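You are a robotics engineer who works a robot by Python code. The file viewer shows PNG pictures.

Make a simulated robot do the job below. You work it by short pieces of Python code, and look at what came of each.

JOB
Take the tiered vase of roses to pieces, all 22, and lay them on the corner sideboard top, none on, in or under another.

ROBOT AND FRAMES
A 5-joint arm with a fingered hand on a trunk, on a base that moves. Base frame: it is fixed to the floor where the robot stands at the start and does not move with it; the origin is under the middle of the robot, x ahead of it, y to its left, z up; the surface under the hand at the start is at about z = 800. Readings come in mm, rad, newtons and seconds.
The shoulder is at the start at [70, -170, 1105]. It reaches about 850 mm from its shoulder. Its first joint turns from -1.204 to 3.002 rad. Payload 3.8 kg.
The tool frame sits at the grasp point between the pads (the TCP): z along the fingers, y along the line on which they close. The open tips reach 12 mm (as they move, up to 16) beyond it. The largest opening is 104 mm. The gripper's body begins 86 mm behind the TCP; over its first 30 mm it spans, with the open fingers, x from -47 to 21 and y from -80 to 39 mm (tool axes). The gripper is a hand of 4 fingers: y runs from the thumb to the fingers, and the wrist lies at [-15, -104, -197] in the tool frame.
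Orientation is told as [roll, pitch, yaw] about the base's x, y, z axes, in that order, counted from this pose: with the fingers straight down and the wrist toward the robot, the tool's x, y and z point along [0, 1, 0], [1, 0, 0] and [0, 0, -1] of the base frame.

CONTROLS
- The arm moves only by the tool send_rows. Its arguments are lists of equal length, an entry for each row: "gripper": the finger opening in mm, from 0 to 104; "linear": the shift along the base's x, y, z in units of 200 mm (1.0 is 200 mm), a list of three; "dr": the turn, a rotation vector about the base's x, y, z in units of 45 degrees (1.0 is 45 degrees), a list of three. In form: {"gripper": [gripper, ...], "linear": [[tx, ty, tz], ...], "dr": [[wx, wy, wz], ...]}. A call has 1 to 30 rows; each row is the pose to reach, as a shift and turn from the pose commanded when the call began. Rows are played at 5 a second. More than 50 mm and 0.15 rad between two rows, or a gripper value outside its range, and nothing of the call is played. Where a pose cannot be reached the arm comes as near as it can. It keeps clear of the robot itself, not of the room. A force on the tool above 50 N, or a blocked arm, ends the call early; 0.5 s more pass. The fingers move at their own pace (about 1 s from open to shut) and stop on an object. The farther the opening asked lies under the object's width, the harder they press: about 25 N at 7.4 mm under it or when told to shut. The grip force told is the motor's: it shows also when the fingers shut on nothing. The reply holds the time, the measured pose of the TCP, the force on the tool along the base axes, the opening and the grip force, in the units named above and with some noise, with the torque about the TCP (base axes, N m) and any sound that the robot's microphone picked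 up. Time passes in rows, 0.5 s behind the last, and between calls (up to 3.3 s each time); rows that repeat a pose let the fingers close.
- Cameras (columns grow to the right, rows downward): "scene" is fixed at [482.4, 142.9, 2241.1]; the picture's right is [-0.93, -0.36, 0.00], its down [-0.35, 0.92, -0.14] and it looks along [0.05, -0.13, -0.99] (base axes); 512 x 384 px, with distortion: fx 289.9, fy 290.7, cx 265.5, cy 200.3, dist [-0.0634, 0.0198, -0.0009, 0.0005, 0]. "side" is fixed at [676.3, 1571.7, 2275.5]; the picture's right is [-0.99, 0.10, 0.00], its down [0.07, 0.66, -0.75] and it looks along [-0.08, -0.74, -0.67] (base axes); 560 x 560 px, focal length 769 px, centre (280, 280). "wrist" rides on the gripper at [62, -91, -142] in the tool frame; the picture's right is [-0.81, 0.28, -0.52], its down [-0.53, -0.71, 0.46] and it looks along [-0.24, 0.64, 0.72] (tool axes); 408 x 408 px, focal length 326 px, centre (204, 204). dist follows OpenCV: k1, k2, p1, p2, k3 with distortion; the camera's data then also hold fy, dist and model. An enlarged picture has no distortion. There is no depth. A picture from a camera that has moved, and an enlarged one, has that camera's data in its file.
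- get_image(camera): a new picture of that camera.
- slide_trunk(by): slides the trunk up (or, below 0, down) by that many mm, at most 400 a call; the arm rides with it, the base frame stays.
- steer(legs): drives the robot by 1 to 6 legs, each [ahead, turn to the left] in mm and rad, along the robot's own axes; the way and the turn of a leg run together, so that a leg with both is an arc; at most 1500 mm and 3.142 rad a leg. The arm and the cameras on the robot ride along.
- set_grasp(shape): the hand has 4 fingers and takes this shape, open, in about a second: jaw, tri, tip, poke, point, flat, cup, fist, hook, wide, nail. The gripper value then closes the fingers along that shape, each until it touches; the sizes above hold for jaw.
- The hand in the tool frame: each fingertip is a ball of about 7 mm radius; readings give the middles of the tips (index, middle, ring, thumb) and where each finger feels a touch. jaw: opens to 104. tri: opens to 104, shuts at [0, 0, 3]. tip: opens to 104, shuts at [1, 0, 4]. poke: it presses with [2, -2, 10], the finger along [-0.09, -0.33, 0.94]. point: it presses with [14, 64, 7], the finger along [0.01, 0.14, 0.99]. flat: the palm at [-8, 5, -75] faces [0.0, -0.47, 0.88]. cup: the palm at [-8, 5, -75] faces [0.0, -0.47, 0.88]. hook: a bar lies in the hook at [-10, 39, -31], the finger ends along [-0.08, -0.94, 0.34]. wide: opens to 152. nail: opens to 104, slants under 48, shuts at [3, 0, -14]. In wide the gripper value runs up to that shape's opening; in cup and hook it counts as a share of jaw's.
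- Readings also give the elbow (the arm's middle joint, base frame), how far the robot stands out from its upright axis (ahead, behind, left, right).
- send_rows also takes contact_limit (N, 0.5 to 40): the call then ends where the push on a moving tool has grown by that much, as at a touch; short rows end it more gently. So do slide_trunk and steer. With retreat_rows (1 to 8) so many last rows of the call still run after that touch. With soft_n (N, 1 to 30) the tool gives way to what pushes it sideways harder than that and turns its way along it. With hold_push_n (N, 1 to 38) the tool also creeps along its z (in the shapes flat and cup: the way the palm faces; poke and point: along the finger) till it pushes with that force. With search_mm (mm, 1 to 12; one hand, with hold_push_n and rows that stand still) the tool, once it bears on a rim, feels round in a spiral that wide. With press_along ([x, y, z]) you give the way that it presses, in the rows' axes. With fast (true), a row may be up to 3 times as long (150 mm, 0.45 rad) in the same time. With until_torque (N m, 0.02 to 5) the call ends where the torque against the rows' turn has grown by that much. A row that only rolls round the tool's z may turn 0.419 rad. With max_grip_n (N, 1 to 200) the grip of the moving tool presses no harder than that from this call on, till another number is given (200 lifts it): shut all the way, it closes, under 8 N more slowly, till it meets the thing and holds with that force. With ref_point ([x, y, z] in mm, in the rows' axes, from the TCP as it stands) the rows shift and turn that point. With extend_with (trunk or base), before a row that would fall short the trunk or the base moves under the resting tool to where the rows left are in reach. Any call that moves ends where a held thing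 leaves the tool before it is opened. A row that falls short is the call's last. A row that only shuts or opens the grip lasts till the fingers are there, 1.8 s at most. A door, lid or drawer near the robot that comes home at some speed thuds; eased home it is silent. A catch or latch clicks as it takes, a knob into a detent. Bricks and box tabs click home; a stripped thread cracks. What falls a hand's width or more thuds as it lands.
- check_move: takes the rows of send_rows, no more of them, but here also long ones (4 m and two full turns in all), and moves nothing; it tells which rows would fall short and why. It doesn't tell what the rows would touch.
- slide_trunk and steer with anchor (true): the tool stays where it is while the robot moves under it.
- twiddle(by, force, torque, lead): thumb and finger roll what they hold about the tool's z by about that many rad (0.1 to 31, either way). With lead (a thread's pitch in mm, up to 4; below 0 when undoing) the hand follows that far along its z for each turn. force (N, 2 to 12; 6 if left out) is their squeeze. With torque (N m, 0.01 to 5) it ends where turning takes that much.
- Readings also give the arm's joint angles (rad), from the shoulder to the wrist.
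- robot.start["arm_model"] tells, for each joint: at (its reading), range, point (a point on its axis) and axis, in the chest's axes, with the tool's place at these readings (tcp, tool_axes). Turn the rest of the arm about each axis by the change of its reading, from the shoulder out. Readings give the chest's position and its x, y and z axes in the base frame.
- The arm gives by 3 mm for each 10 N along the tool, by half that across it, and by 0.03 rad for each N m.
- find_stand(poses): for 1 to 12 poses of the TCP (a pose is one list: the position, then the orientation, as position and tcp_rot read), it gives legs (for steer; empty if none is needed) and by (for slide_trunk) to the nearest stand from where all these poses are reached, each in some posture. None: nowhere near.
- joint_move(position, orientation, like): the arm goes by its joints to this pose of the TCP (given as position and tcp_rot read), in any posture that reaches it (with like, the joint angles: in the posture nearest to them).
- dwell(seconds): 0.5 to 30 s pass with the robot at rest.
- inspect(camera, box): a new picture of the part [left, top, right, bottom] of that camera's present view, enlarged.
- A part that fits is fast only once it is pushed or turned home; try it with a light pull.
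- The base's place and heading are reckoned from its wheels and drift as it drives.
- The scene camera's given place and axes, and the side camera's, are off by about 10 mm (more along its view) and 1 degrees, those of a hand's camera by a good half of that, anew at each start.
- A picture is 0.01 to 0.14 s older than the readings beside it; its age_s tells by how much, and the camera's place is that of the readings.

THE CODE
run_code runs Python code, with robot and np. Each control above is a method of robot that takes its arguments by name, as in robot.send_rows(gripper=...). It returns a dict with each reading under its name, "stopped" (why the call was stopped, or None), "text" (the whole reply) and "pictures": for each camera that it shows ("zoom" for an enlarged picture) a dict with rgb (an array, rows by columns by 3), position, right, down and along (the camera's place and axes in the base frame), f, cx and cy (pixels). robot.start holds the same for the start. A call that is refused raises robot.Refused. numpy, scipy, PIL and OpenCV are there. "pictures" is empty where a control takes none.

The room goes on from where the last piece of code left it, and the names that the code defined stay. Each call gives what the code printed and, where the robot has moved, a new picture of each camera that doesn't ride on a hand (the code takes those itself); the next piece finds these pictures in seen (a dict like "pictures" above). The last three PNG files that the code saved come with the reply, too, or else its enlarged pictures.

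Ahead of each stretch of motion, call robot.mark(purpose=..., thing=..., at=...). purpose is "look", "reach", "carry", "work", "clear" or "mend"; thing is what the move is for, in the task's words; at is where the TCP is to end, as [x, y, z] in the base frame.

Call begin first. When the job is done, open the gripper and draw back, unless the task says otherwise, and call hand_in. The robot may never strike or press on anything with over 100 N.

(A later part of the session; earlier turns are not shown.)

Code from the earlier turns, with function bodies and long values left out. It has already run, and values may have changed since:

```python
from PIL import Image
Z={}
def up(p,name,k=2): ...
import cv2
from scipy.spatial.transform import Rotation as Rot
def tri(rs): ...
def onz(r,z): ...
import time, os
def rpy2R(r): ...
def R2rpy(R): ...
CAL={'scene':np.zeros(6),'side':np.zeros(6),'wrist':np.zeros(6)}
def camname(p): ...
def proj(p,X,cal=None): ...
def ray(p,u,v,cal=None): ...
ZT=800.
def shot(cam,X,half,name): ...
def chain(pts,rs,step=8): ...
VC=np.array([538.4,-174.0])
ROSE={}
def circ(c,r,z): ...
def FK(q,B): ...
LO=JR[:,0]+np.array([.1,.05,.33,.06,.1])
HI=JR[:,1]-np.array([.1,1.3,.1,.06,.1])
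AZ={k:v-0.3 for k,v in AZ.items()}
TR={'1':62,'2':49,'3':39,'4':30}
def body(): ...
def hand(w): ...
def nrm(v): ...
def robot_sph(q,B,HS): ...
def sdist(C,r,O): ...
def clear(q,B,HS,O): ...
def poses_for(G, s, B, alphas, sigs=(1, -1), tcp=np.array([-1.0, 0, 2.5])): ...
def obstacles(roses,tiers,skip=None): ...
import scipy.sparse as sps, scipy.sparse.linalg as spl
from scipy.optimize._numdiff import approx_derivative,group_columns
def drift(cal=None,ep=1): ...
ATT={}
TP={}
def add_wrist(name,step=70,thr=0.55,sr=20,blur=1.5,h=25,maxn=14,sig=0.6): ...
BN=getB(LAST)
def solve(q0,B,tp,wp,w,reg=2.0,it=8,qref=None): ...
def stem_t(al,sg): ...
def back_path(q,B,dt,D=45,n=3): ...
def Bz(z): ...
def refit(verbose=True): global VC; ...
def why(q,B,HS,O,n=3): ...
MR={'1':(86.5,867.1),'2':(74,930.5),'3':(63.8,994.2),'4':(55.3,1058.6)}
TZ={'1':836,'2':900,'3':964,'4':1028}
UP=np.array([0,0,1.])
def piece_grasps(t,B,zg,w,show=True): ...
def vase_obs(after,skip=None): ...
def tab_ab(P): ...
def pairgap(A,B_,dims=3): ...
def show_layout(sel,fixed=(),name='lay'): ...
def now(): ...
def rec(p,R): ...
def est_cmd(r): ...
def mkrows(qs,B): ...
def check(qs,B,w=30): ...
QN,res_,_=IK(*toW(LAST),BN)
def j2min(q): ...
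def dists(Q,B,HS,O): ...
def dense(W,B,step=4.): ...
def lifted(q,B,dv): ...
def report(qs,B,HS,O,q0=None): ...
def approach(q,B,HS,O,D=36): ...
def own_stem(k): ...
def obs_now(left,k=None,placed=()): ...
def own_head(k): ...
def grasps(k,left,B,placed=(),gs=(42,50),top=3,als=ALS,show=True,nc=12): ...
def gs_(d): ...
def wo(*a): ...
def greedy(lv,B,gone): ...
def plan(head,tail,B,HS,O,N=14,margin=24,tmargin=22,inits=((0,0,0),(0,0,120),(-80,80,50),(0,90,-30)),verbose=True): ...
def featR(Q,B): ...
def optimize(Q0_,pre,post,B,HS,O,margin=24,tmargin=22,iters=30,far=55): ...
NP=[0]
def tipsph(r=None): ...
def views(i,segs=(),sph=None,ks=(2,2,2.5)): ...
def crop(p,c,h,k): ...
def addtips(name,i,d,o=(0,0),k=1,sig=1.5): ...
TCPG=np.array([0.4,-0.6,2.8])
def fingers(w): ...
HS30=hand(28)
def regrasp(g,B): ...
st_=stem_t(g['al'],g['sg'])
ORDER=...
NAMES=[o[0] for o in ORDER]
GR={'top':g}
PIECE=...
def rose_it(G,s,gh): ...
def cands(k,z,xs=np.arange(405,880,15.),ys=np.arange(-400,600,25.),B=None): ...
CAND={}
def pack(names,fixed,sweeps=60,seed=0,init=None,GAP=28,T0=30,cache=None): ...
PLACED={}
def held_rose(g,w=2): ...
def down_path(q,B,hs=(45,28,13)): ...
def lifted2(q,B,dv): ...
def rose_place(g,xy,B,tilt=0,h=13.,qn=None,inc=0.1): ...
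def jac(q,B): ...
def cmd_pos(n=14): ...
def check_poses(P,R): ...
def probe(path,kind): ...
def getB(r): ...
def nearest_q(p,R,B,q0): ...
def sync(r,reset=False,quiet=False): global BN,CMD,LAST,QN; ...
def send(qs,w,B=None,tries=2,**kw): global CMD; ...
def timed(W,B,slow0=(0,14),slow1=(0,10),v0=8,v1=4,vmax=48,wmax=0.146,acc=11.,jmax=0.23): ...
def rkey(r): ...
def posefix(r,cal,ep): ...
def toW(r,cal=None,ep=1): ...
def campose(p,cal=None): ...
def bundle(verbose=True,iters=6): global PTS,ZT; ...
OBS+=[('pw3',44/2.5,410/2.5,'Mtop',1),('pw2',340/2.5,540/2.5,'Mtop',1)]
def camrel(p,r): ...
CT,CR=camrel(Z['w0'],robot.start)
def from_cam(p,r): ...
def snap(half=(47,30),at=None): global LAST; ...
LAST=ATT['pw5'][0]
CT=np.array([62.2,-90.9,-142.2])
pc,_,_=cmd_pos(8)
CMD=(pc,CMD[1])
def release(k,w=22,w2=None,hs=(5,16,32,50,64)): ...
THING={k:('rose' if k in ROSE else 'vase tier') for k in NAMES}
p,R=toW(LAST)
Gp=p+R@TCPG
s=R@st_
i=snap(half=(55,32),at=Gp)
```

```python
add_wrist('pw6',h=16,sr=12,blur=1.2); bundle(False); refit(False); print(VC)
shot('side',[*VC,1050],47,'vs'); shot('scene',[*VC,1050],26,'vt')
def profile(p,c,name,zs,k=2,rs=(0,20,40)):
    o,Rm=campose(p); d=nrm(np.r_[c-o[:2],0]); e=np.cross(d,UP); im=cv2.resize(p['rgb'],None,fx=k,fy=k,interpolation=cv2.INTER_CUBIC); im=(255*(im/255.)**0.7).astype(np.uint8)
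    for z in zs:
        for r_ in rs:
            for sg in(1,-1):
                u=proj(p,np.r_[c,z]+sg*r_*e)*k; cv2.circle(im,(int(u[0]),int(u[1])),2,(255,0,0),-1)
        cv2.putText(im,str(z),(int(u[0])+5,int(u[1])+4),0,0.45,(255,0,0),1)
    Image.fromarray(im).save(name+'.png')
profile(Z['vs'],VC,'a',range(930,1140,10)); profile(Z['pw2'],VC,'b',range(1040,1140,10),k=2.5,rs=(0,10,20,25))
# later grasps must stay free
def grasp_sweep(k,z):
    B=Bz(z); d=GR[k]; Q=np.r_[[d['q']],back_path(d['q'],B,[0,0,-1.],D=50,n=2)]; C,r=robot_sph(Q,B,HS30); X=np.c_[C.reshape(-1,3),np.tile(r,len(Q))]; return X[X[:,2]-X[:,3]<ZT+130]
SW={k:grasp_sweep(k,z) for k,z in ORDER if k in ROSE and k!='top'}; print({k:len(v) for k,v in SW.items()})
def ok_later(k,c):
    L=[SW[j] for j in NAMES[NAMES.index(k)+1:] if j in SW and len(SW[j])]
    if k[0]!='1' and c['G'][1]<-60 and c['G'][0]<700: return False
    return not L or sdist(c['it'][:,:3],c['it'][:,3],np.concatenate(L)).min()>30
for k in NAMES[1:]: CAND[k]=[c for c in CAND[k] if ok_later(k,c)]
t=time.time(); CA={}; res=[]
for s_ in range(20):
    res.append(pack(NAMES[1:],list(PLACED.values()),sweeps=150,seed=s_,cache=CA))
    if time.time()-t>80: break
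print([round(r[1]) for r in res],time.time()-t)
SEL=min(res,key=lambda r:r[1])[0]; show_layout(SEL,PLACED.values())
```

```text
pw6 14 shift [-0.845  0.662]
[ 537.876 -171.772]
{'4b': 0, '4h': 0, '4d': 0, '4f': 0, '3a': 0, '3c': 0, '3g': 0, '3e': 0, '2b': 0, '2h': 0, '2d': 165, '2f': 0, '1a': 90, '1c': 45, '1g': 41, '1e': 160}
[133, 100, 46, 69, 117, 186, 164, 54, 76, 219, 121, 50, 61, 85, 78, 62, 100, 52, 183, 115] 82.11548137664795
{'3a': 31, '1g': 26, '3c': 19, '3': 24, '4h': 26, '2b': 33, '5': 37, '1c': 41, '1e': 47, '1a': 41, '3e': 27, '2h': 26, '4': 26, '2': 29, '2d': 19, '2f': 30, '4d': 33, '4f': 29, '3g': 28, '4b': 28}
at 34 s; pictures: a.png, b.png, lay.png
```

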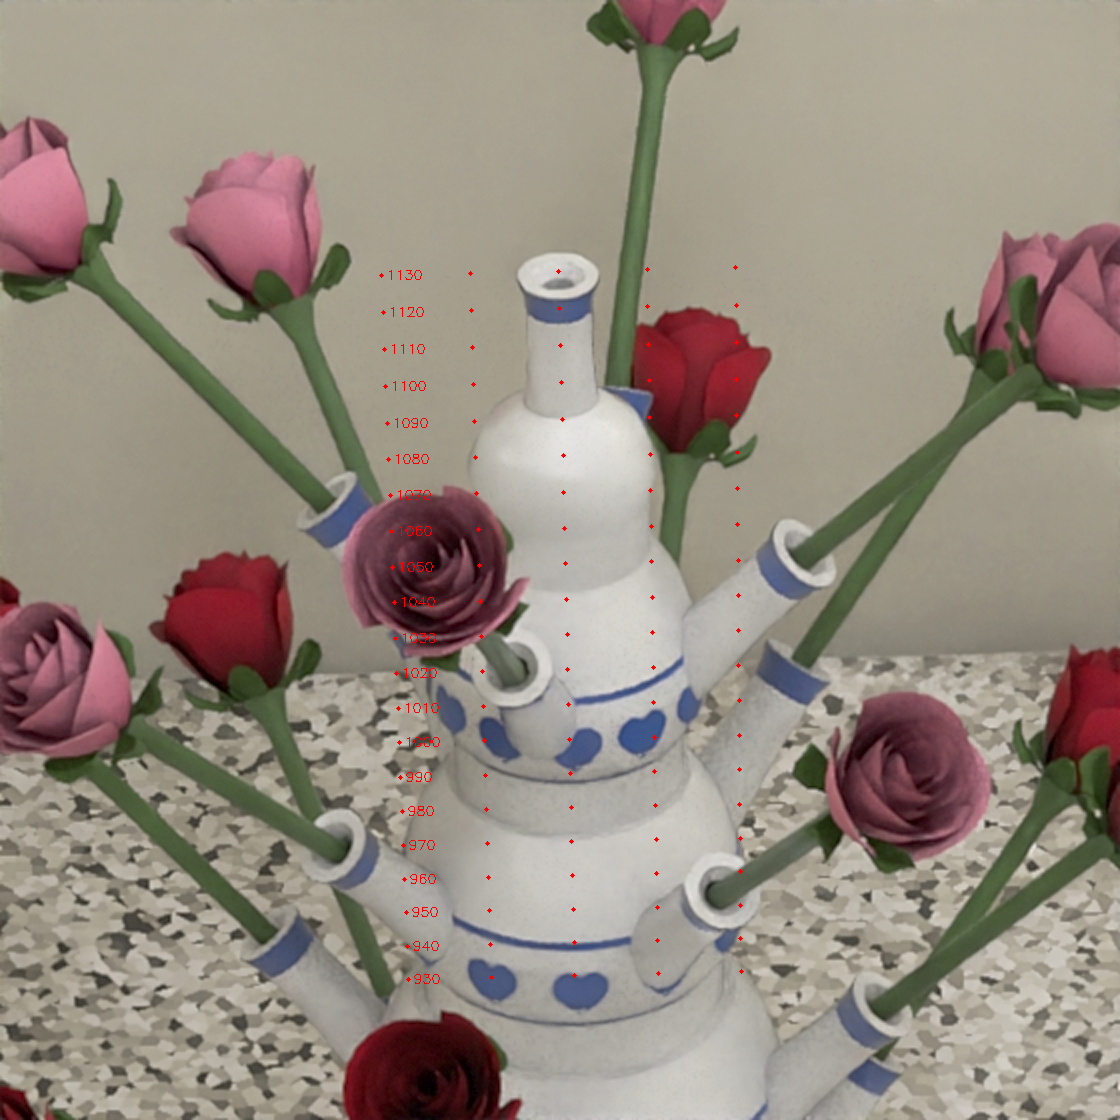

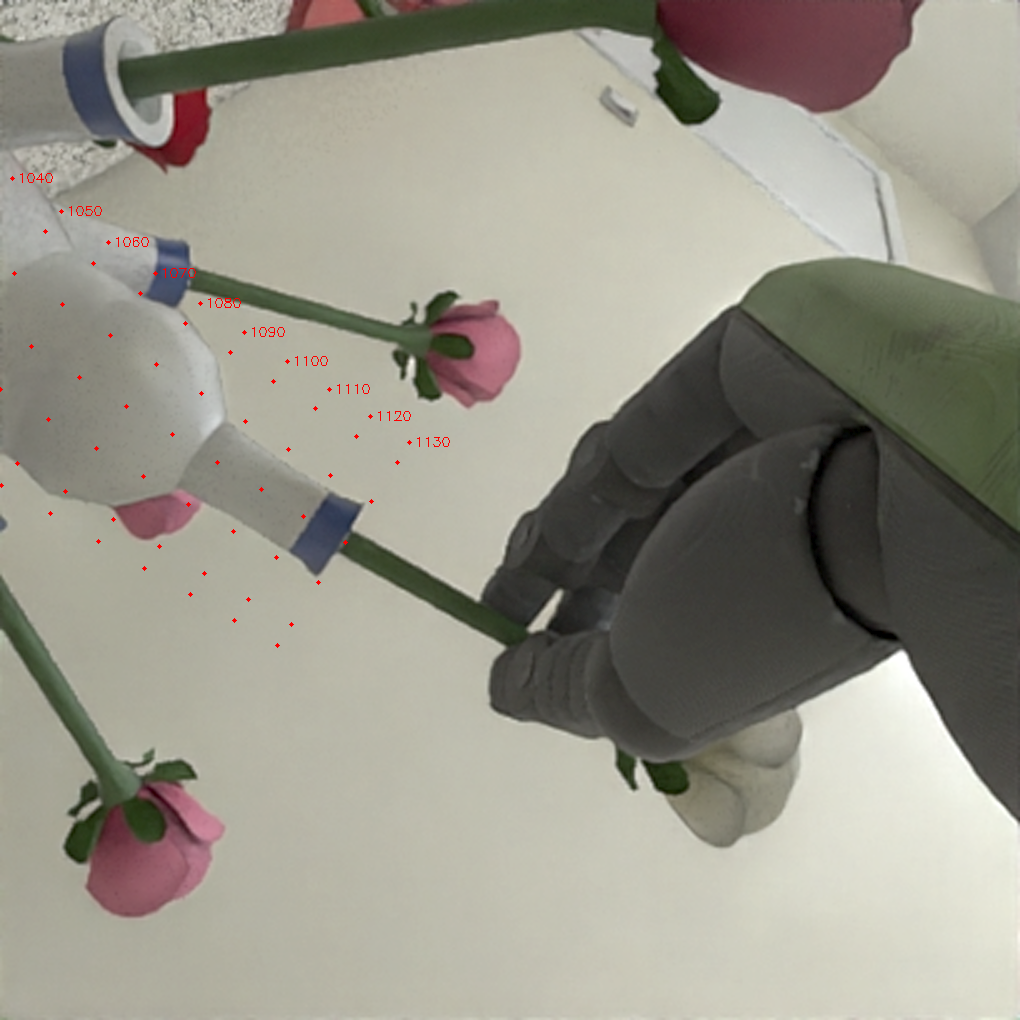

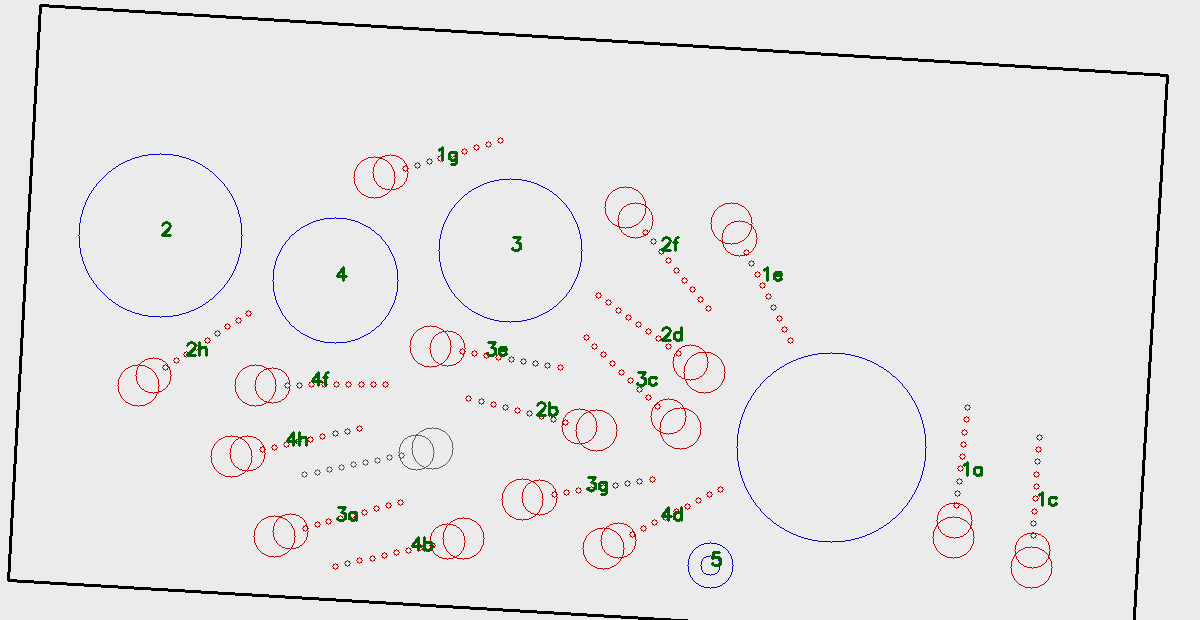

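```python
CAND['5']=[c for c in CAND['5'] if c['G'][0]>=630 or c['G'][1]>=375]
for k in '432': CAND[k]=[c for c in CAND[k] if c['G'][0]>=660]
def search(names,secs=80,init=None):
    t=time.time(); CA={}; fx=list(PLACED.values()); res=[]; s_=int(t)%1000
    if init is not None: res.append(pack(names,fx,sweeps=3,seed=0,cache=CA,init={k:init[k] for k in names},T0=0.3))
    while time.time()-t<secs*0.45 and init is None: s_+=1; res.append(pack(names,fx,sweeps=100,seed=s_,cache=CA,T0=25))
    best=min(res,key=lambda r:r[1]); rng=np.random.default_rng(s_)
    while time.time()-t<secs:
        s_+=1; ini=dict(best[0]); c0=CAND[names[rng.integers(len(names))]]; P=c0[rng.integers(len(c0))]['G']
        for k in sorted(names,key=lambda k:np.linalg.norm(CAND[k][ini[k]]['G']-P))[:rng.integers(2,7)]: ini.pop(k)
        r=pack(names,fx,sweeps=12,seed=s_,cache=CA,init=ini,T0=rng.choice([1.5,4,8]))
        if r[1]<best[1]: best=r
    print([round(r[1]) for r in res],best[1]); return best[0]
SEL=search(NAMES[1:],100); show_layout(SEL,PLACED.values())
```

```text
[124, 82, 117, 117, 89, 116, 144, 101, 70, 85, 77, 130, 130, 81, 145, 113] 48.976630961293445
{'4': 25, '3g': 26, '4f': 23, '5': 26, '1c': 47, '1a': 25, '3': 23, '2f': 28, '4h': 26, '2b': 25, '2': 27, '1e': 59, '1g': 47, '4b': 27, '3e': 22, '4d': 22, '2h': 30, '3c': 28, '2d': 27, '3a': 27}
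at 34 s; pictures: lay.png
```

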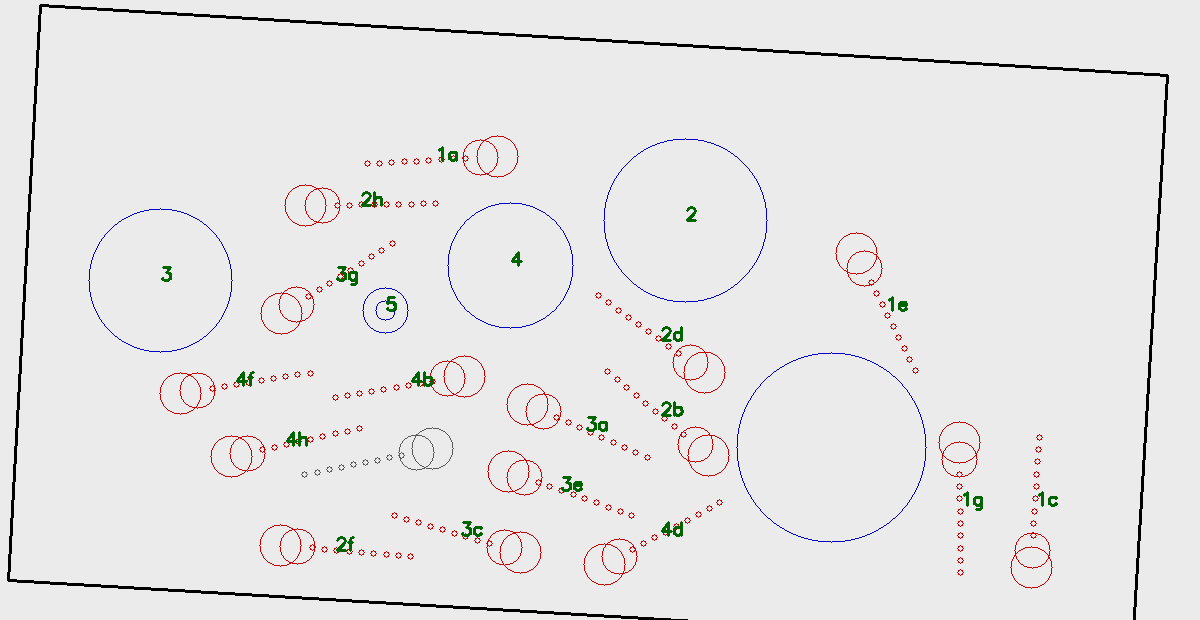

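```python
BAK=dict(ORDER=list(ORDER),CAND=dict(CAND),GR=dict(GR),SEL=dict(SEL),PIECE={k:dict(v) for k,v in PIECE.items()})
PSI2=0.37
def Bzp(z,psi=None): B=Bz(z); B[3]=B[3] if psi is None else psi; return B
ORDER=ORDER[:12]+[('2d',1290),('2b',1310),('2h',1310),('2f',1310),('2',1310),('1a',1310),('1c',1310),('1g',1310),('1e',1310)]
NAMES=[o[0] for o in ORDER]; ALL=list(NAMES); PH2=NAMES[13:]
GR['2d']=grasps('2d',NAMES[12:],Bz(1290),top=2)[0]
for z in(1310,1270):
  for k in PH2:
    if k in ROSE: G=grasps(k,NAMES[NAMES.index(k):],Bzp(z,PSI2),top=1)
  piece_grasps('2',Bzp(z,PSI2),900,90)
```

```text
1290 2d sc0 al10- g50 own7 c33/42/20 err1.7 sw0.06 q[-0.16  0.9   0.51  1.79 -1.14]
1290 2d sc3 al15- g42 own5 c26/38/23 err1.8 sw0.08 q[-0.23  0.94  0.59  1.69 -1.1 ]
1310 2b sc-11 al0- g42 own14 c27/34/22 err0.8 sw0.06 q[ 0.54  1.03  0.53 -1.39 -0.02]
1310 2h sc-5 al-15- g50 own12 c25/37/23 err1.2 sw0.10 q[-0.41  1.27  0.72  0.78 -0.02]
1310 2f sc10 al-15+ g50 own12 c15/25/21 err1.3 sw0.11 q[-0.5   1.24  0.78  1.03  2.43]
1310 1a sc-6 al-5- g42 own17 c27/39/23 err2.0 sw0.06 q[ 0.34  0.94  0.63 -0.87 -0.4 ]
1310 1c sc-6 al-5- g42 own16 c30/39/25 err2.0 sw0.09 q[ 0.38  0.96  0.53 -1.6   0.57]
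1310 1g sc-6 al-10- g50 own12 c32/39/22 err0.9 sw0.07 q[-0.53  1.22  1.21  0.19 -0.56]
1310 1e sc-3 al0- g42 own15 c26/39/24 err3.2 sw0.07 q[-0.68  1.05  0.83  1.29 -1.45]
1270 2b sc-0 al-10- g50 own11 c19/30/14 err0.7 sw0.07 q[ 0.37  1.09  0.78 -1.53 -0.07]
1270 2h sc2 al20+ g42 own17 c23/34/21 err1.3 sw0.10 q[ 0.3   1.03  1.11 -1.6   2.15]
1270 2f sc27 al-20+ g42 own19 c8/15/22 err7.1 sw0.11 q[-0.47  1.27  0.71  1.17  2.53]
1270 1a sc-8 al0- g42 own14 c27/39/22 err1.9 sw0.07 q[ 0.5   0.97  0.57 -1.02 -0.49]
1270 1c sc-7 al-5- g42 own15 c32/39/27 err1.6 sw0.08 q[ 0.47  1.01  0.5  -1.7   0.49]
1270 1g sc-4 al-20- g50 own12 c31/42/24 err0.5 sw0.07 q[-0.51  1.26  0.98  0.71 -0.58]
1270 1e sc-1 al0+ g42 own18 c22/30/23 err2.7 sw0.07 q[-0.5   1.13  0.61  1.41  1.84]
2 1270.0 al 130.0 yaz -67.0 c 21.0 -4.0 [ 0.3   0.96  1.01 -1.73  0.8 ]
at 34 s; pictures: none, as the robot has not moved
```

```python
ORDER=BAK['ORDER']; NAMES=[o[0] for o in ORDER]; ALL=list(NAMES); GR=BAK['GR']; LEFT=wo('top')
def tier_sph(t,c=None,dz=0,rot=0):
    c=VC if c is None else c
    if t=='5': return np.array([[*c,1076+dz,22],[*c,1062+dz,20.5]]+chain([(*c,1100+dz),(*c,1124+dz)],[8.5,10],8))
    o=[]; R_=TR[t]; z=TZ[t]+dz
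    if R_>35:
        for a in np.linspace(0,2*np.pi,13)[:-1]: o.append([c[0]+(R_-28)*np.cos(a),c[1]+(R_-28)*np.sin(a),z,29])
        for a in np.linspace(0,2*np.pi,9)[:-1]: o.append([c[0]+(R_-27)*np.cos(a),c[1]+(R_-27)*np.sin(a),z+22,17])
    o.append([*c,z,31]);o.append([*c,z+15,22])
    for k,r in ROSE.items():
        if k[0]==t and k!='top':
            a=np.radians(AZ[k[1]])+rot; er=np.array([np.cos(a),np.sin(a),0]); m=np.r_[c,MR[t][1]+dz]+er*MR[t][0]; s=er*0.66+[0,0,0.75]
            o+=chain([m-s*4,m-s*36],[10,10],8)
    if t=='1':
        for a in np.linspace(0,2*np.pi,37)[:-1]: o.append([c[0]+67*np.cos(a),c[1]+67*np.sin(a),802,9])
    return np.array(o)
def placed(): return list(PLACED.values())
sync(LAST,quiet=True)
k='5'; O=obs_now(LEFT,k,placed()); own=tier_sph(k); HS=hand(60)
q,al,_=poses_for(np.r_[VC,1076.],UP,BN,np.radians(np.arange(55,96,5.)),sigs=(1,))
for qi,a in zip(q,al): print(np.degrees(a).round(),qi.round(2),clear(qi[None],BN,HS,O).round(),clear(qi[None],BN,HS,own).round(),clear(qi[None],BN,HS,obstacles([j for j in LEFT if j in ROSE],'1')).round())
why(q[3],BN,HS,O)
```

```text
55.0 [ 0.12  0.86  1.59 -1.67  2.34] [3.] [8.] [3.]
60.0 [ 0.22  0.83  1.51 -1.75  2.26] [9.] [8.] [9.]
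65.0 [ 0.3   0.81  1.44 -1.82  2.19] [10.] [8.] [15.]
70.0 [ 0.38  0.79  1.36 -1.86  2.11] [10.] [8.] [16.]
75.0 [ 0.44  0.78  1.28 -1.89  2.02] [9.] [8.] [15.]
80.0 [ 0.49  0.77  1.22 -1.9   1.91] [8.] [8.] [14.]
85.0 [ 0.53  0.77  1.17 -1.89  1.77] [7.] [8.] [14.]
90.0 [ 0.54  0.78  1.15 -1.87  1.6 ] [8.] [8.] [14.]
95.0 [ 0.54  0.78  1.15 -1.83  1.4 ] [8.] [4.] [14.]
    9.9 ('hand', array([ 9. , 37. ,  3.7,  7. ])) [ 522. -222. 1056.   10.]
    13.0 ('hand', array([  0.4, -38. ,   3. ,   7. ])) [ 554. -121. 1056.   10.]
    19.4 ('hand', array([-8.7, 37. ,  3.8,  7. ])) [ 538. -172. 1043.   22.]
at 34 s; pictures: none, as the robot has not moved
```

```python
def run_rows(qs,w,**kw):
    w=np.full(len(qs),w,float) if np.isscalar(w) else np.asarray(w,float)
    assert len(qs)<=30,len(qs)
    return send(qs,w,**kw)
def tcp_at(q): return rec(*FK(q,BN)[:2])[0].round().tolist()
gp=dict(k='5',q=q[3],al=al[3],zg=1076.)
A=approach(gp['q'],BN,HS,np.r_[O,own],D=54)
W=plan([QN],A,BN,HS,np.r_[O,own],N=16); qs=timed(W,BN,v0=16,slow1=(30,14),v1=4); report(qs,BN,HS,np.r_[O,own],QN); print(FK(qs,BN)[0].round().tolist()); print(qs[:,1].max())
if len(qs)<=29:
    robot.mark(purpose='reach',thing=THING[k],at=tcp_at(qs[-1]))
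    r=run_rows(np.r_[qs,qs[-1:]],[60]*len(qs)+[0],max_grip_n=8); print(r['fingertips'])
    i=snap(); views(i,[circ(VC,21.5,1076)])
```

```text
approach 15.0 [12. 19. 21.]
plan cost 13362 clear 20.5
rows 23 clear by row [52, 60, 78, 109, 131, 106, 86, 70, 53, 49, 45, 46, 56, 46, 43, 39, 31, 24, 20, 19, 14, 9, 8] table 71.8
[[524.0, 263.0, 894.0], [521.0, 242.0, 916.0], [516.0, 214.0, 945.0], [509.0, 183.0, 978.0], [503.0, 153.0, 1011.0], [496.0, 124.0, 1042.0], [491.0, 96.0, 1070.0], [486.0, 69.0, 1096.0], [483.0, 43.0, 1118.0], [481.0, 16.0, 1136.0], [482.0, -12.0, 1151.0], [487.0, -41.0, 1162.0], [495.0, -71.0, 1169.0], [504.0, -100.0, 1173.0], [513.0, -126.0, 1173.0], [523.0, -146.0, 1168.0], [532.0, -161.0, 1159.0], [537.0, -170.0, 1147.0], [538.0, -170.0, 1137.0], [534.0, -170.0, 1116.0], [535.0, -171.0, 1101.0], [536.0, -171.0, 1087.0], [537.0, -172.0, 1079.0]]
0.994702609547543
t 40.5 stop None err [ 1.2  0.5 -1.4] [ 0.001  0.003 -0.   ] chest z -2 F [0.3, 0.8, 0.4] w 36.9 gf 7.8 {'touch': [[7.8, 19.2, 1.3], [-6.1, 18.4, 2.8], None, [-0.1, -22.9, 1.1]]}
[[9.3, 24.4, 4.0], [-7.9, 23.1, 4.0], [-24.6, -6.6, -59.9], [0.2, -28.1, 3.3]]
settled err [ 0.1 -0.  -0.8] [ 0.001 -0.001  0.   ]
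at 40 s; pictures: scene, side, o_ps.png, o_pt.png, o_pw.png
```

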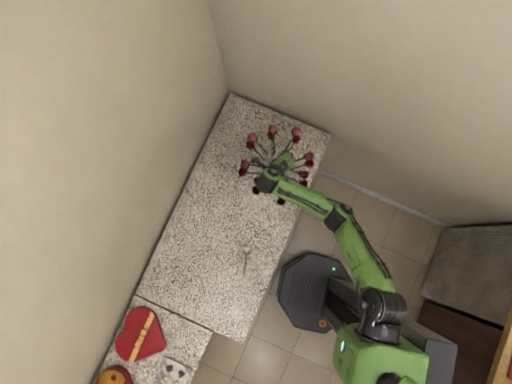

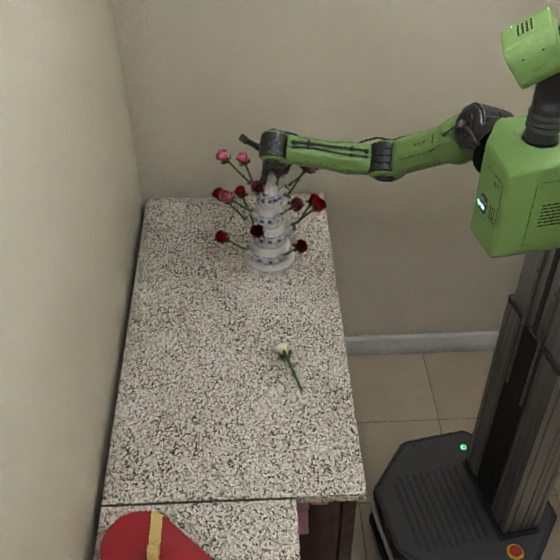

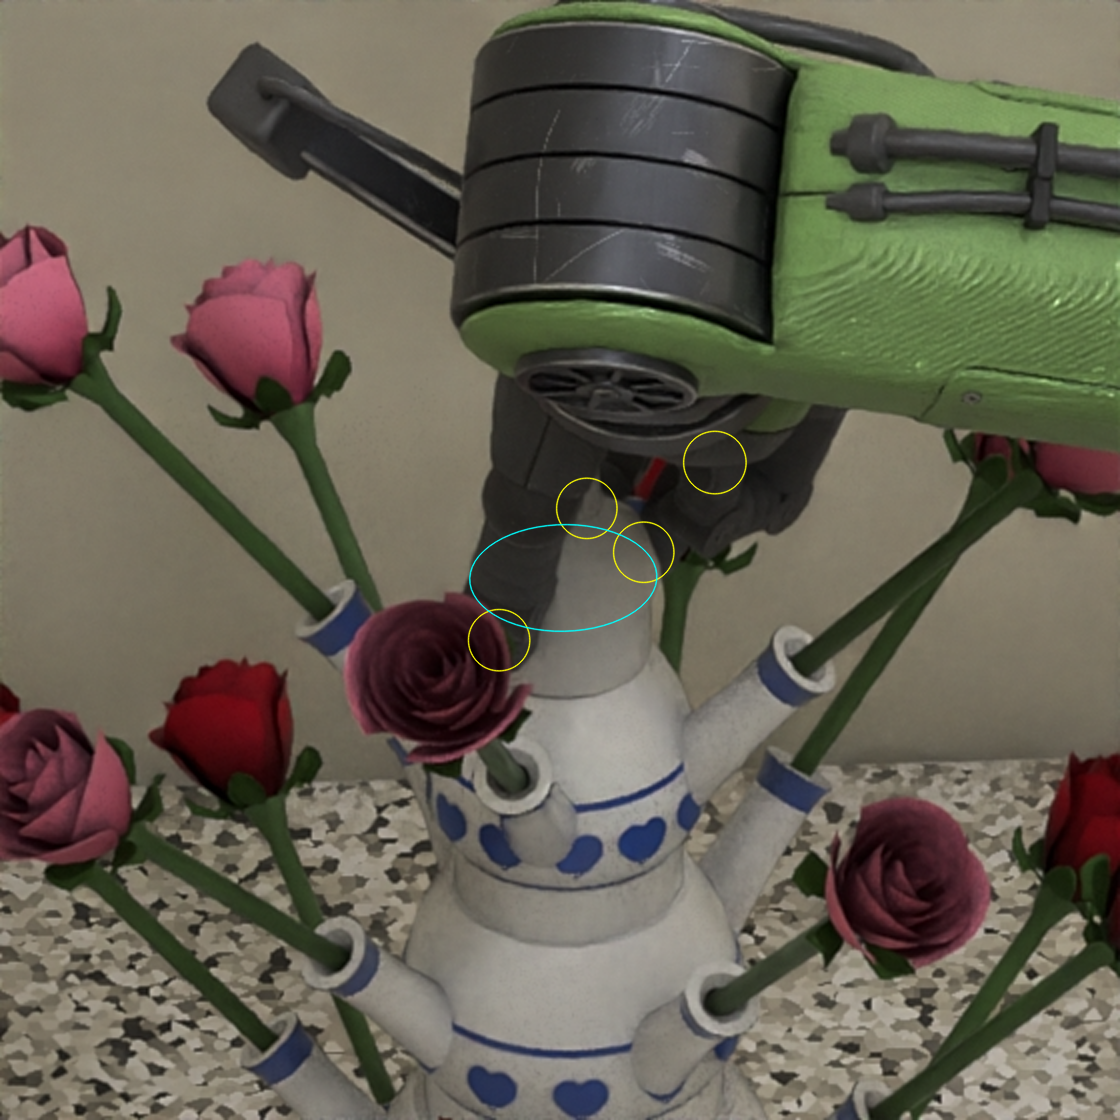

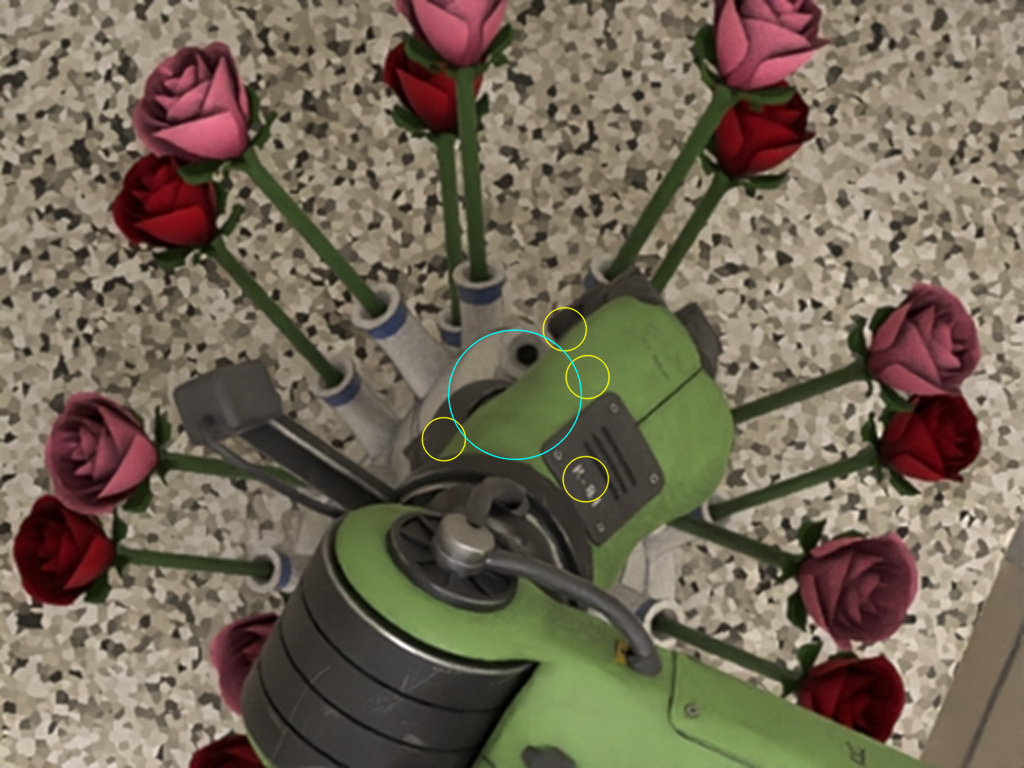

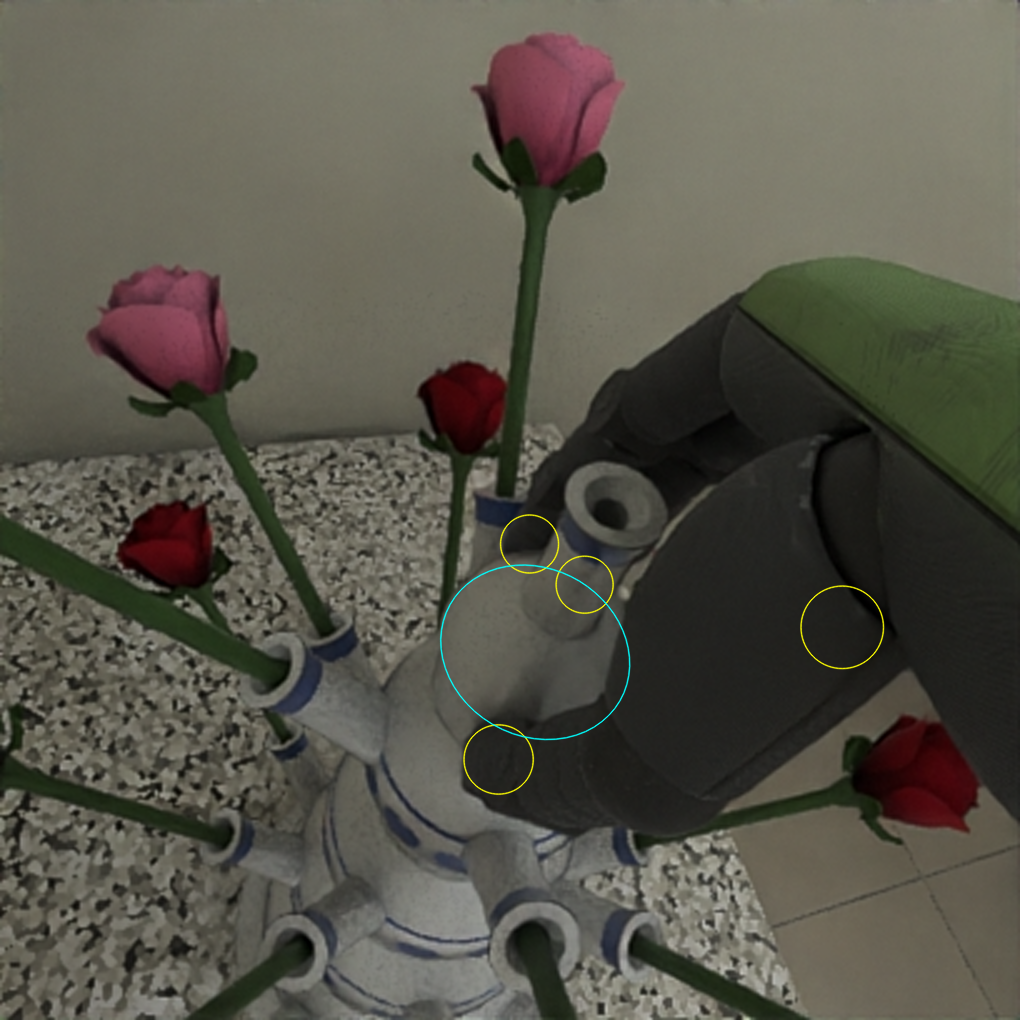

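```python
print(proj(Z[f'pw{i}'],PTS['Mtop'])*2.5)
def lift_path(q,B,gp,hs,shift=(0,0)):
    st_=stem_t(gp['al'],1); G=FK(q,B)[0]+FK(q,B)[1]@TCPG; out=[]; err=0
    for h in hs:
        P=G+[0,0,h]; q,e=solve(q,B,[TCPG-st_*30,TCPG+st_*30],[P-UP*30,P+UP*30],[1,.5],reg=3); out.append(q); err=max(err,e.max())
    return np.array(out),err
P,err=lift_path(gp['q'],BN,gp,(10,20,30,38)); print(err,P)
qs=timed(np.r_[[gp['q']],P],BN,vmax=12,v0=3,v1=8); report(qs,BN,hand(38),O,QN)
robot.mark(purpose='carry',thing=THING[k],at=[683,279,826])
r=send(qs,0); i=snap(at=np.r_[VC,1085]); 
def profile(p,c,name,zs,k=2,rs=(0,20,40)):
    o,Rm=campose(p); d=nrm(np.r_[c-o[:2],0]); e=np.cross(d,UP); im=cv2.resize(p['rgb'],None,fx=k,fy=k,interpolation=cv2.INTER_CUBIC); im=(255*(im/255.)**0.7).astype(np.uint8)
    for z in zs:
        for r_ in rs:
            for sg in(1,-1):
                u=proj(p,np.r_[c,z]+sg*r_*e)*k; cv2.circle(im,(int(u[0]),int(u[1])),2,(255,0,0),-1)
        cv2.putText(im,str(z),(int(u[0])+5,int(u[1])+4),0,0.45,(255,0,0),1)
    Image.fromarray(im).save(name+'.png')
profile(Z[f'ps{i}'],VC,'a',range(1000,1140,10)); up(Z[f'pw{i}'],'b',3)
```

```text
[606.682 500.432]
0.019446780498041924 [[ 0.39   0.796  1.368 -1.89   2.104]
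 [ 0.406  0.803  1.377 -1.919  2.101]
 [ 0.422  0.81   1.386 -1.946  2.095]
 [ 0.434  0.816  1.394 -1.967  2.09 ]]
rows 4 clear by row [13, 19, 28, 35] table 267.0
t 41.7 stop None err [ 1.3 -1.5 -0.6] [0.001 0.002 0.004] chest z -2 F [0.8, -0.6, -0.2] w 35.8 gf 8.5 {'touch': [[8.0, 19.4, 3.4], [-7.2, 18.4, 2.3], None, [-0.3, -21.5, 1.3]]}
settled err [ 0.3 -1.1 -0.9] [0.002 0.002 0.004]
at 42 s; pictures: scene, side, a.png, b.png
```

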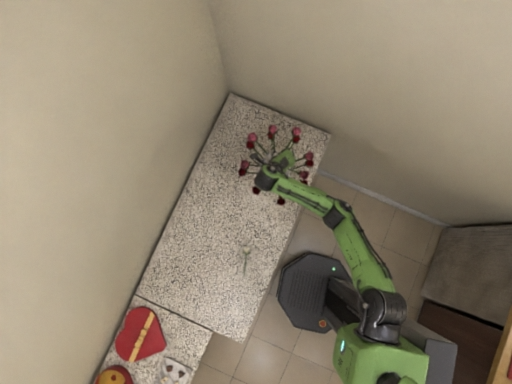

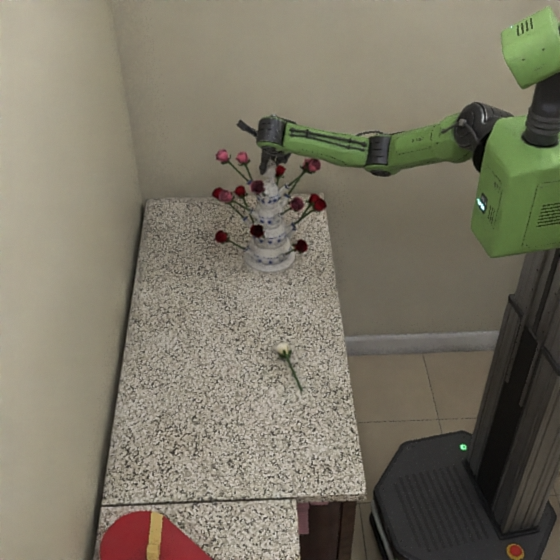

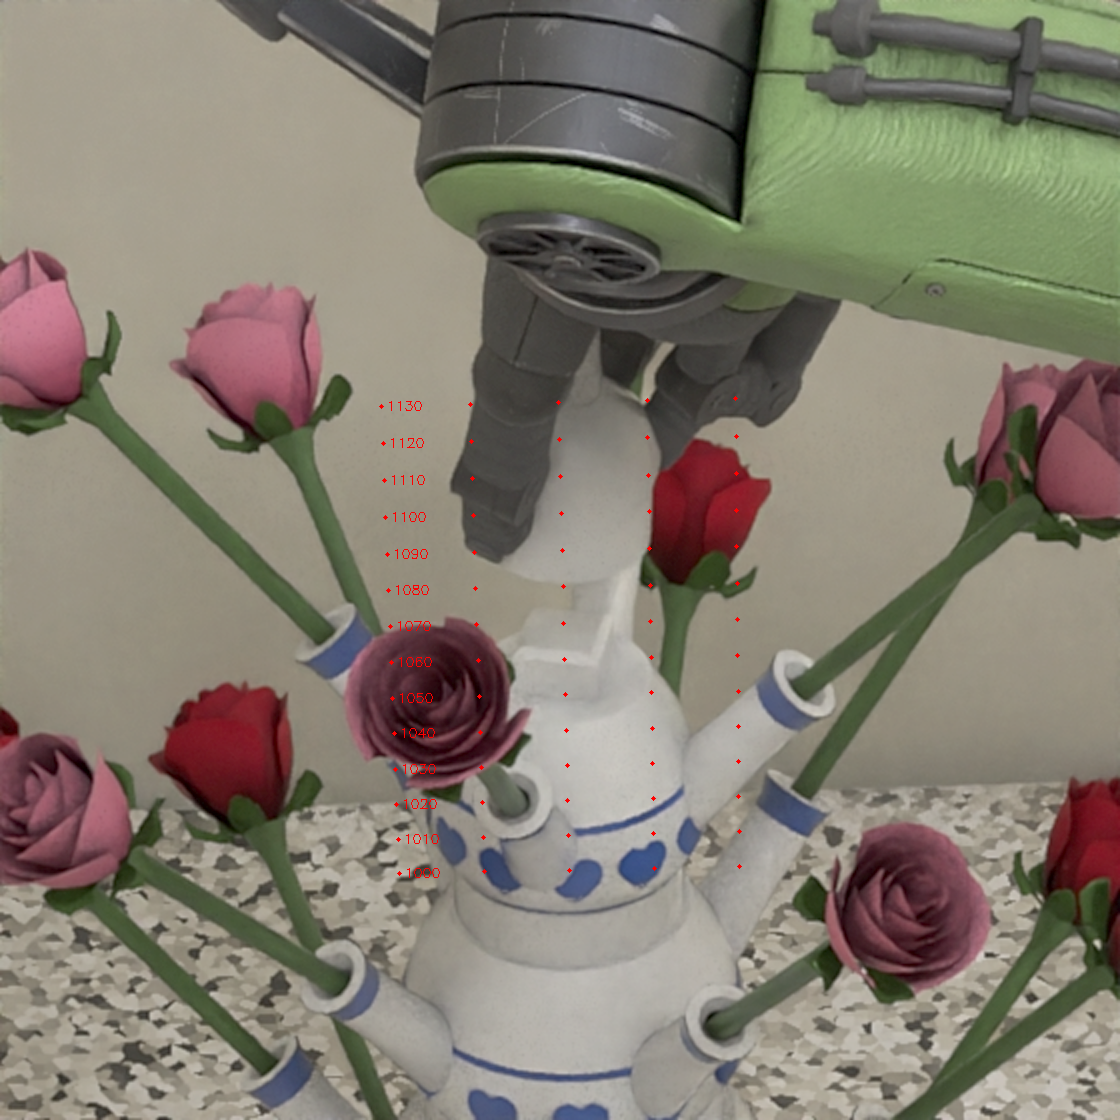

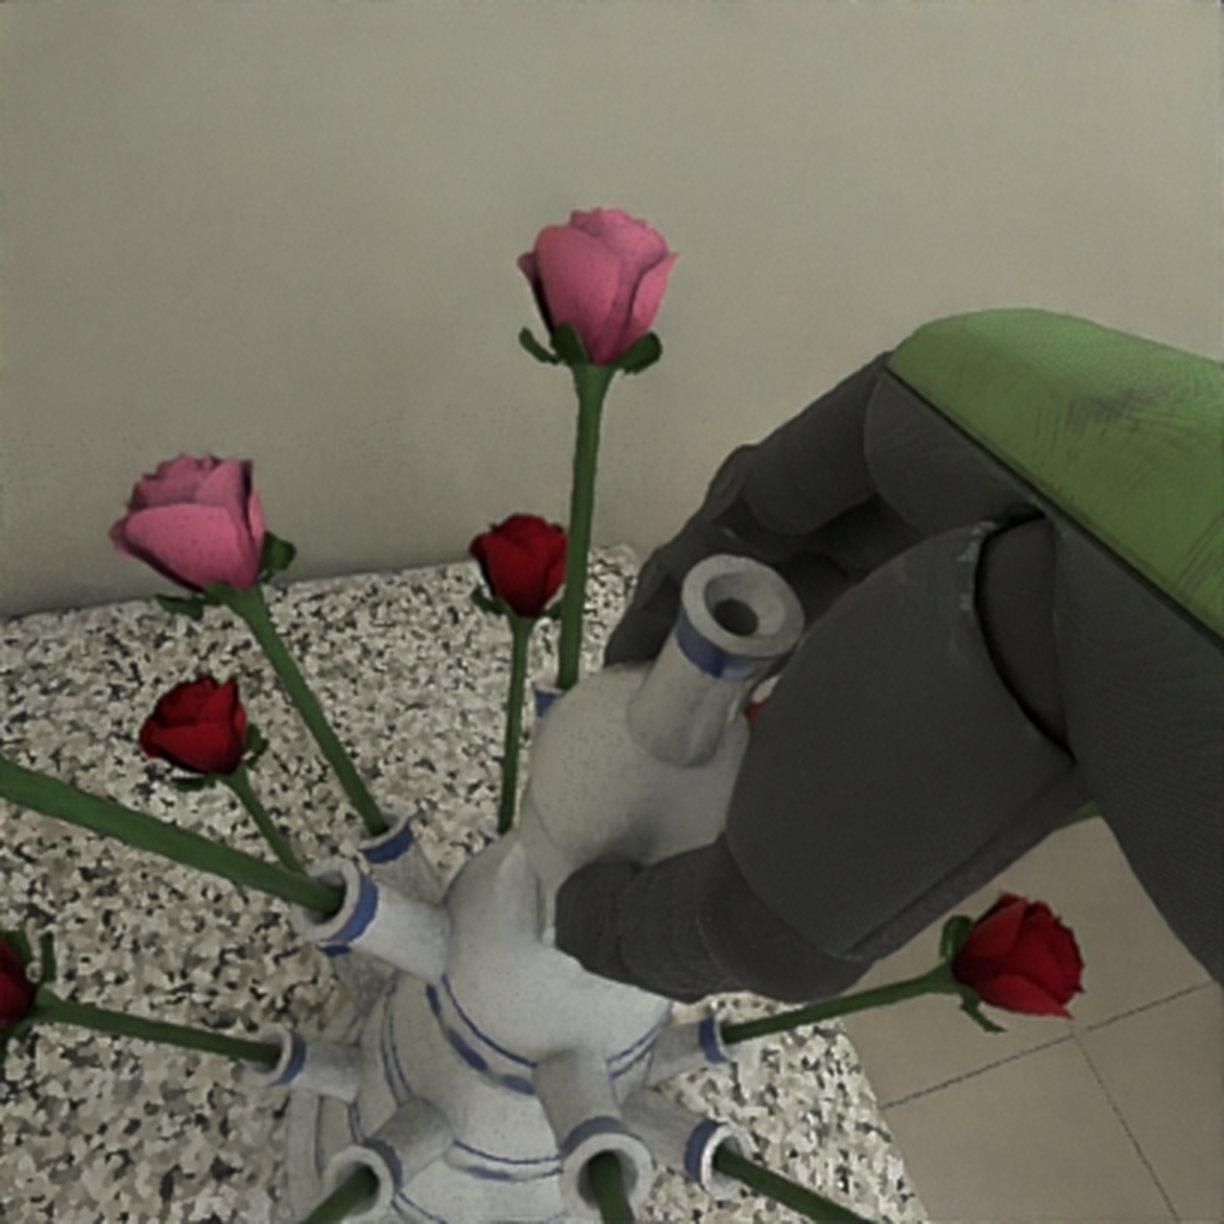

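```python
UPR=[None]
def optimize(Q0_,pre,post,B,HS,O,margin=24,tmargin=22,iters=30,far=55):
    Q=Q0_.copy(); N=len(Q); npre,npost=len(pre),len(post); feat=lambda Q: featR(Q,B)
    Fp,Fq=feat(pre),feat(post); F=feat(Q)
    de=np.minimum(np.linalg.norm(F-Fp[-1],axis=1),np.linalg.norm(F-Fq[0],axis=1)); MG=np.minimum(margin-4+0.18*de,far); TM=np.minimum(tmargin+0.25*de,70)
    hi=HI.copy(); hi[1]=max(1.2,pre[-1][1],post[0][1])
    def pen(Q):
        d,t,w=dists(Q,B,HS,O); k=len(Q)//N; mg=np.repeat(MG,k)[:,None]; tm=np.repeat(TM,k)[:,None]
        lim=np.c_[np.maximum(LO+[0,0,.1,0,0]-Q,0),np.maximum(Q-hi,0),np.maximum(j2min(Q)-Q[:,1],0)]*900
        if UPR[0] is not None: lim=np.c_[lim,(FK(Q,B)[1]@UPR[0]-UP)*160]
        return np.c_[np.maximum(mg-d,0)*0.8,np.maximum(14-d,0)*3,np.maximum(tm-t,0)*0.8,np.maximum(mg+10-w,0),lim]
    M_=N+npre+npost; D1=np.diff(np.eye(M_),axis=0)*0.5; D2=np.diff(np.eye(M_),2,axis=0)*1.4; D=np.r_[D1,D2]; K=D.T@D
    def cost(Q): F=np.r_[Fp,feat(Q),Fq]; return ((D@F)**2).sum()+(pen(Q)**2).sum()
    lam=30.; c0=cost(Q)
    for it in range(iters):
        QQ=(Q[:,None]+np.r_[np.zeros((1,5)),1e-4*np.eye(5)][None]).reshape(-1,5)
        f=feat(QQ).reshape(N,6,-1); e=pen(QQ).reshape(N,6,-1); Jf=(f[:,1:]-f[:,:1])/1e-4; Je=(e[:,1:]-e[:,:1])/1e-4
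        F=np.r_[Fp,f[:,0],Fq]; Kf=K[npre:npre+N,npre:npre+N]
        Hs=np.einsum('ij,iaf,jbf->iajb',Kf,Jf,Jf); g=np.einsum('iaf,if->ia',Jf,(K@F)[npre:npre+N])+np.einsum('iak,ik->ia',Je,e[:,0])
        for i in range(N): Hs[i,:,i,:]+=Je[i]@Je[i].T
        Hs=Hs.reshape(5*N,5*N); ok=False
        for _ in range(8):
            dq=-np.linalg.solve(Hs+lam*np.eye(5*N),g.ravel()).reshape(N,5); c1=cost(Q+dq)
            if c1<c0: ok=True;break
            lam*=6
        if not ok: break
        Q=Q+dq; lam/=3; done=c0-c1<5e-4*c0; c0=c1
        if done and it>8: break
    return Q,c0
def held_piece(gp,sph,w):
    p,R=FK(gp['q'],gp['B'])[:2]; return np.r_[hand(w),np.c_[(sph[:,:3]-p)@R,sph[:,3]]]
FOOT={'5':1057.5,'4':993.8,'3':930.,'2':866.2}
gp['B']=BN.copy(); LEFT=wo('top','5'); O=obs_now(LEFT,None,placed())
ring=np.array([[VC[0]+14*np.cos(a),VC[1]+14*np.sin(a),1063.5,6.5] for a in np.linspace(0,6.28,9)[:-1]])
HS=held_piece(gp,np.r_[tier_sph('5')[[0,2,4]],ring],38)
c=CAND['5'][SEL['5']]; G=np.r_[c['G'][:2],ZT+gp['zg']-FOOT['5']+0.3]; print(G)
qq,_,_=poses_for(G,UP,BN,[gp['al']],sigs=(1,)); print(qq); qp=qq[np.argmin(np.abs(qq-c['q']).sum(1))]
D=np.r_[lift_path(qp,BN,gp,(12,26,42))[0][::-1],[qp]]
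UPR[0]=stem_t(gp['al'],1); W=plan([QN],D,BN,HS,O,N=16); UPR[0]=None
qs=timed(W,BN,v0=10,slow1=(14,8),v1=2); report(qs,BN,HS,O,QN); print(FK(qs,BN)[0].round().tolist()); print(np.degrees(np.arccos((FK(qs,BN)[1]@stem_t(gp['al'],1))[:,2])).round())
robot.mark(purpose='carry',thing=THING[k],at=tcp_at(qp))
r=run_rows(qs,0); i=snap(); views(i,[circ(G,20,ZT)]); os.remove('o_pt.png')
```

```text
[675.    275.    818.501]
[[ 0.529  0.053  0.589 -0.398  0.614]]
plan cost 10713 clear 27.0
rows 23 clear by row [28, 33, 41, 36, 35, 38, 40, 44, 53, 57, 66, 87, 115, 133, 148, 124, 111, 103, 99, 96, 92, 89, 86] table -3.1
[[544.0, -168.0, 1120.0], [556.0, -161.0, 1126.0], [574.0, -150.0, 1134.0], [597.0, -135.0, 1144.0], [621.0, -117.0, 1152.0], [645.0, -96.0, 1157.0], [667.0, -70.0, 1156.0], [686.0, -37.0, 1144.0], [698.0, 1.0, 1122.0], [704.0, 39.0, 1094.0], [706.0, 76.0, 1065.0], [705.0, 112.0, 1034.0], [701.0, 147.0, 1002.0], [696.0, 181.0, 970.0], [690.0, 215.0, 937.0], [683.0, 247.0, 903.0], [677.0, 271.0, 872.0], [676.0, 274.0, 849.0], [676.0, 274.0, 837.0], [676.0, 274.0, 832.0], [676.0, 274.0, 828.0], [676.0, 274.0, 824.0], [676.0, 274.0, 821.0]]
[0. 1. 1. 1. 1. 1. 1. 0. 0. 0. 0. 0. 0. 0. 0. 0. 0. 0. 0. 0. 0. 0. 0.]
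t 46.6 stop None err [-0.4  0.3 -0.1] [ 0.    -0.001  0.002] chest z 1 F [0.1, 0.2, -0.1] w 35.9 gf 8.0 {'touch': [[7.3, 19.5, 3.1], [-5.9, 18.3, 2.5], None, [-0.2, -23.3, 0.6]]}
settled err [-1.1  1.4  0.8] [-0.     0.002  0.003]
at 47 s; pictures: scene, side, o_ps.png, o_pw.png
```

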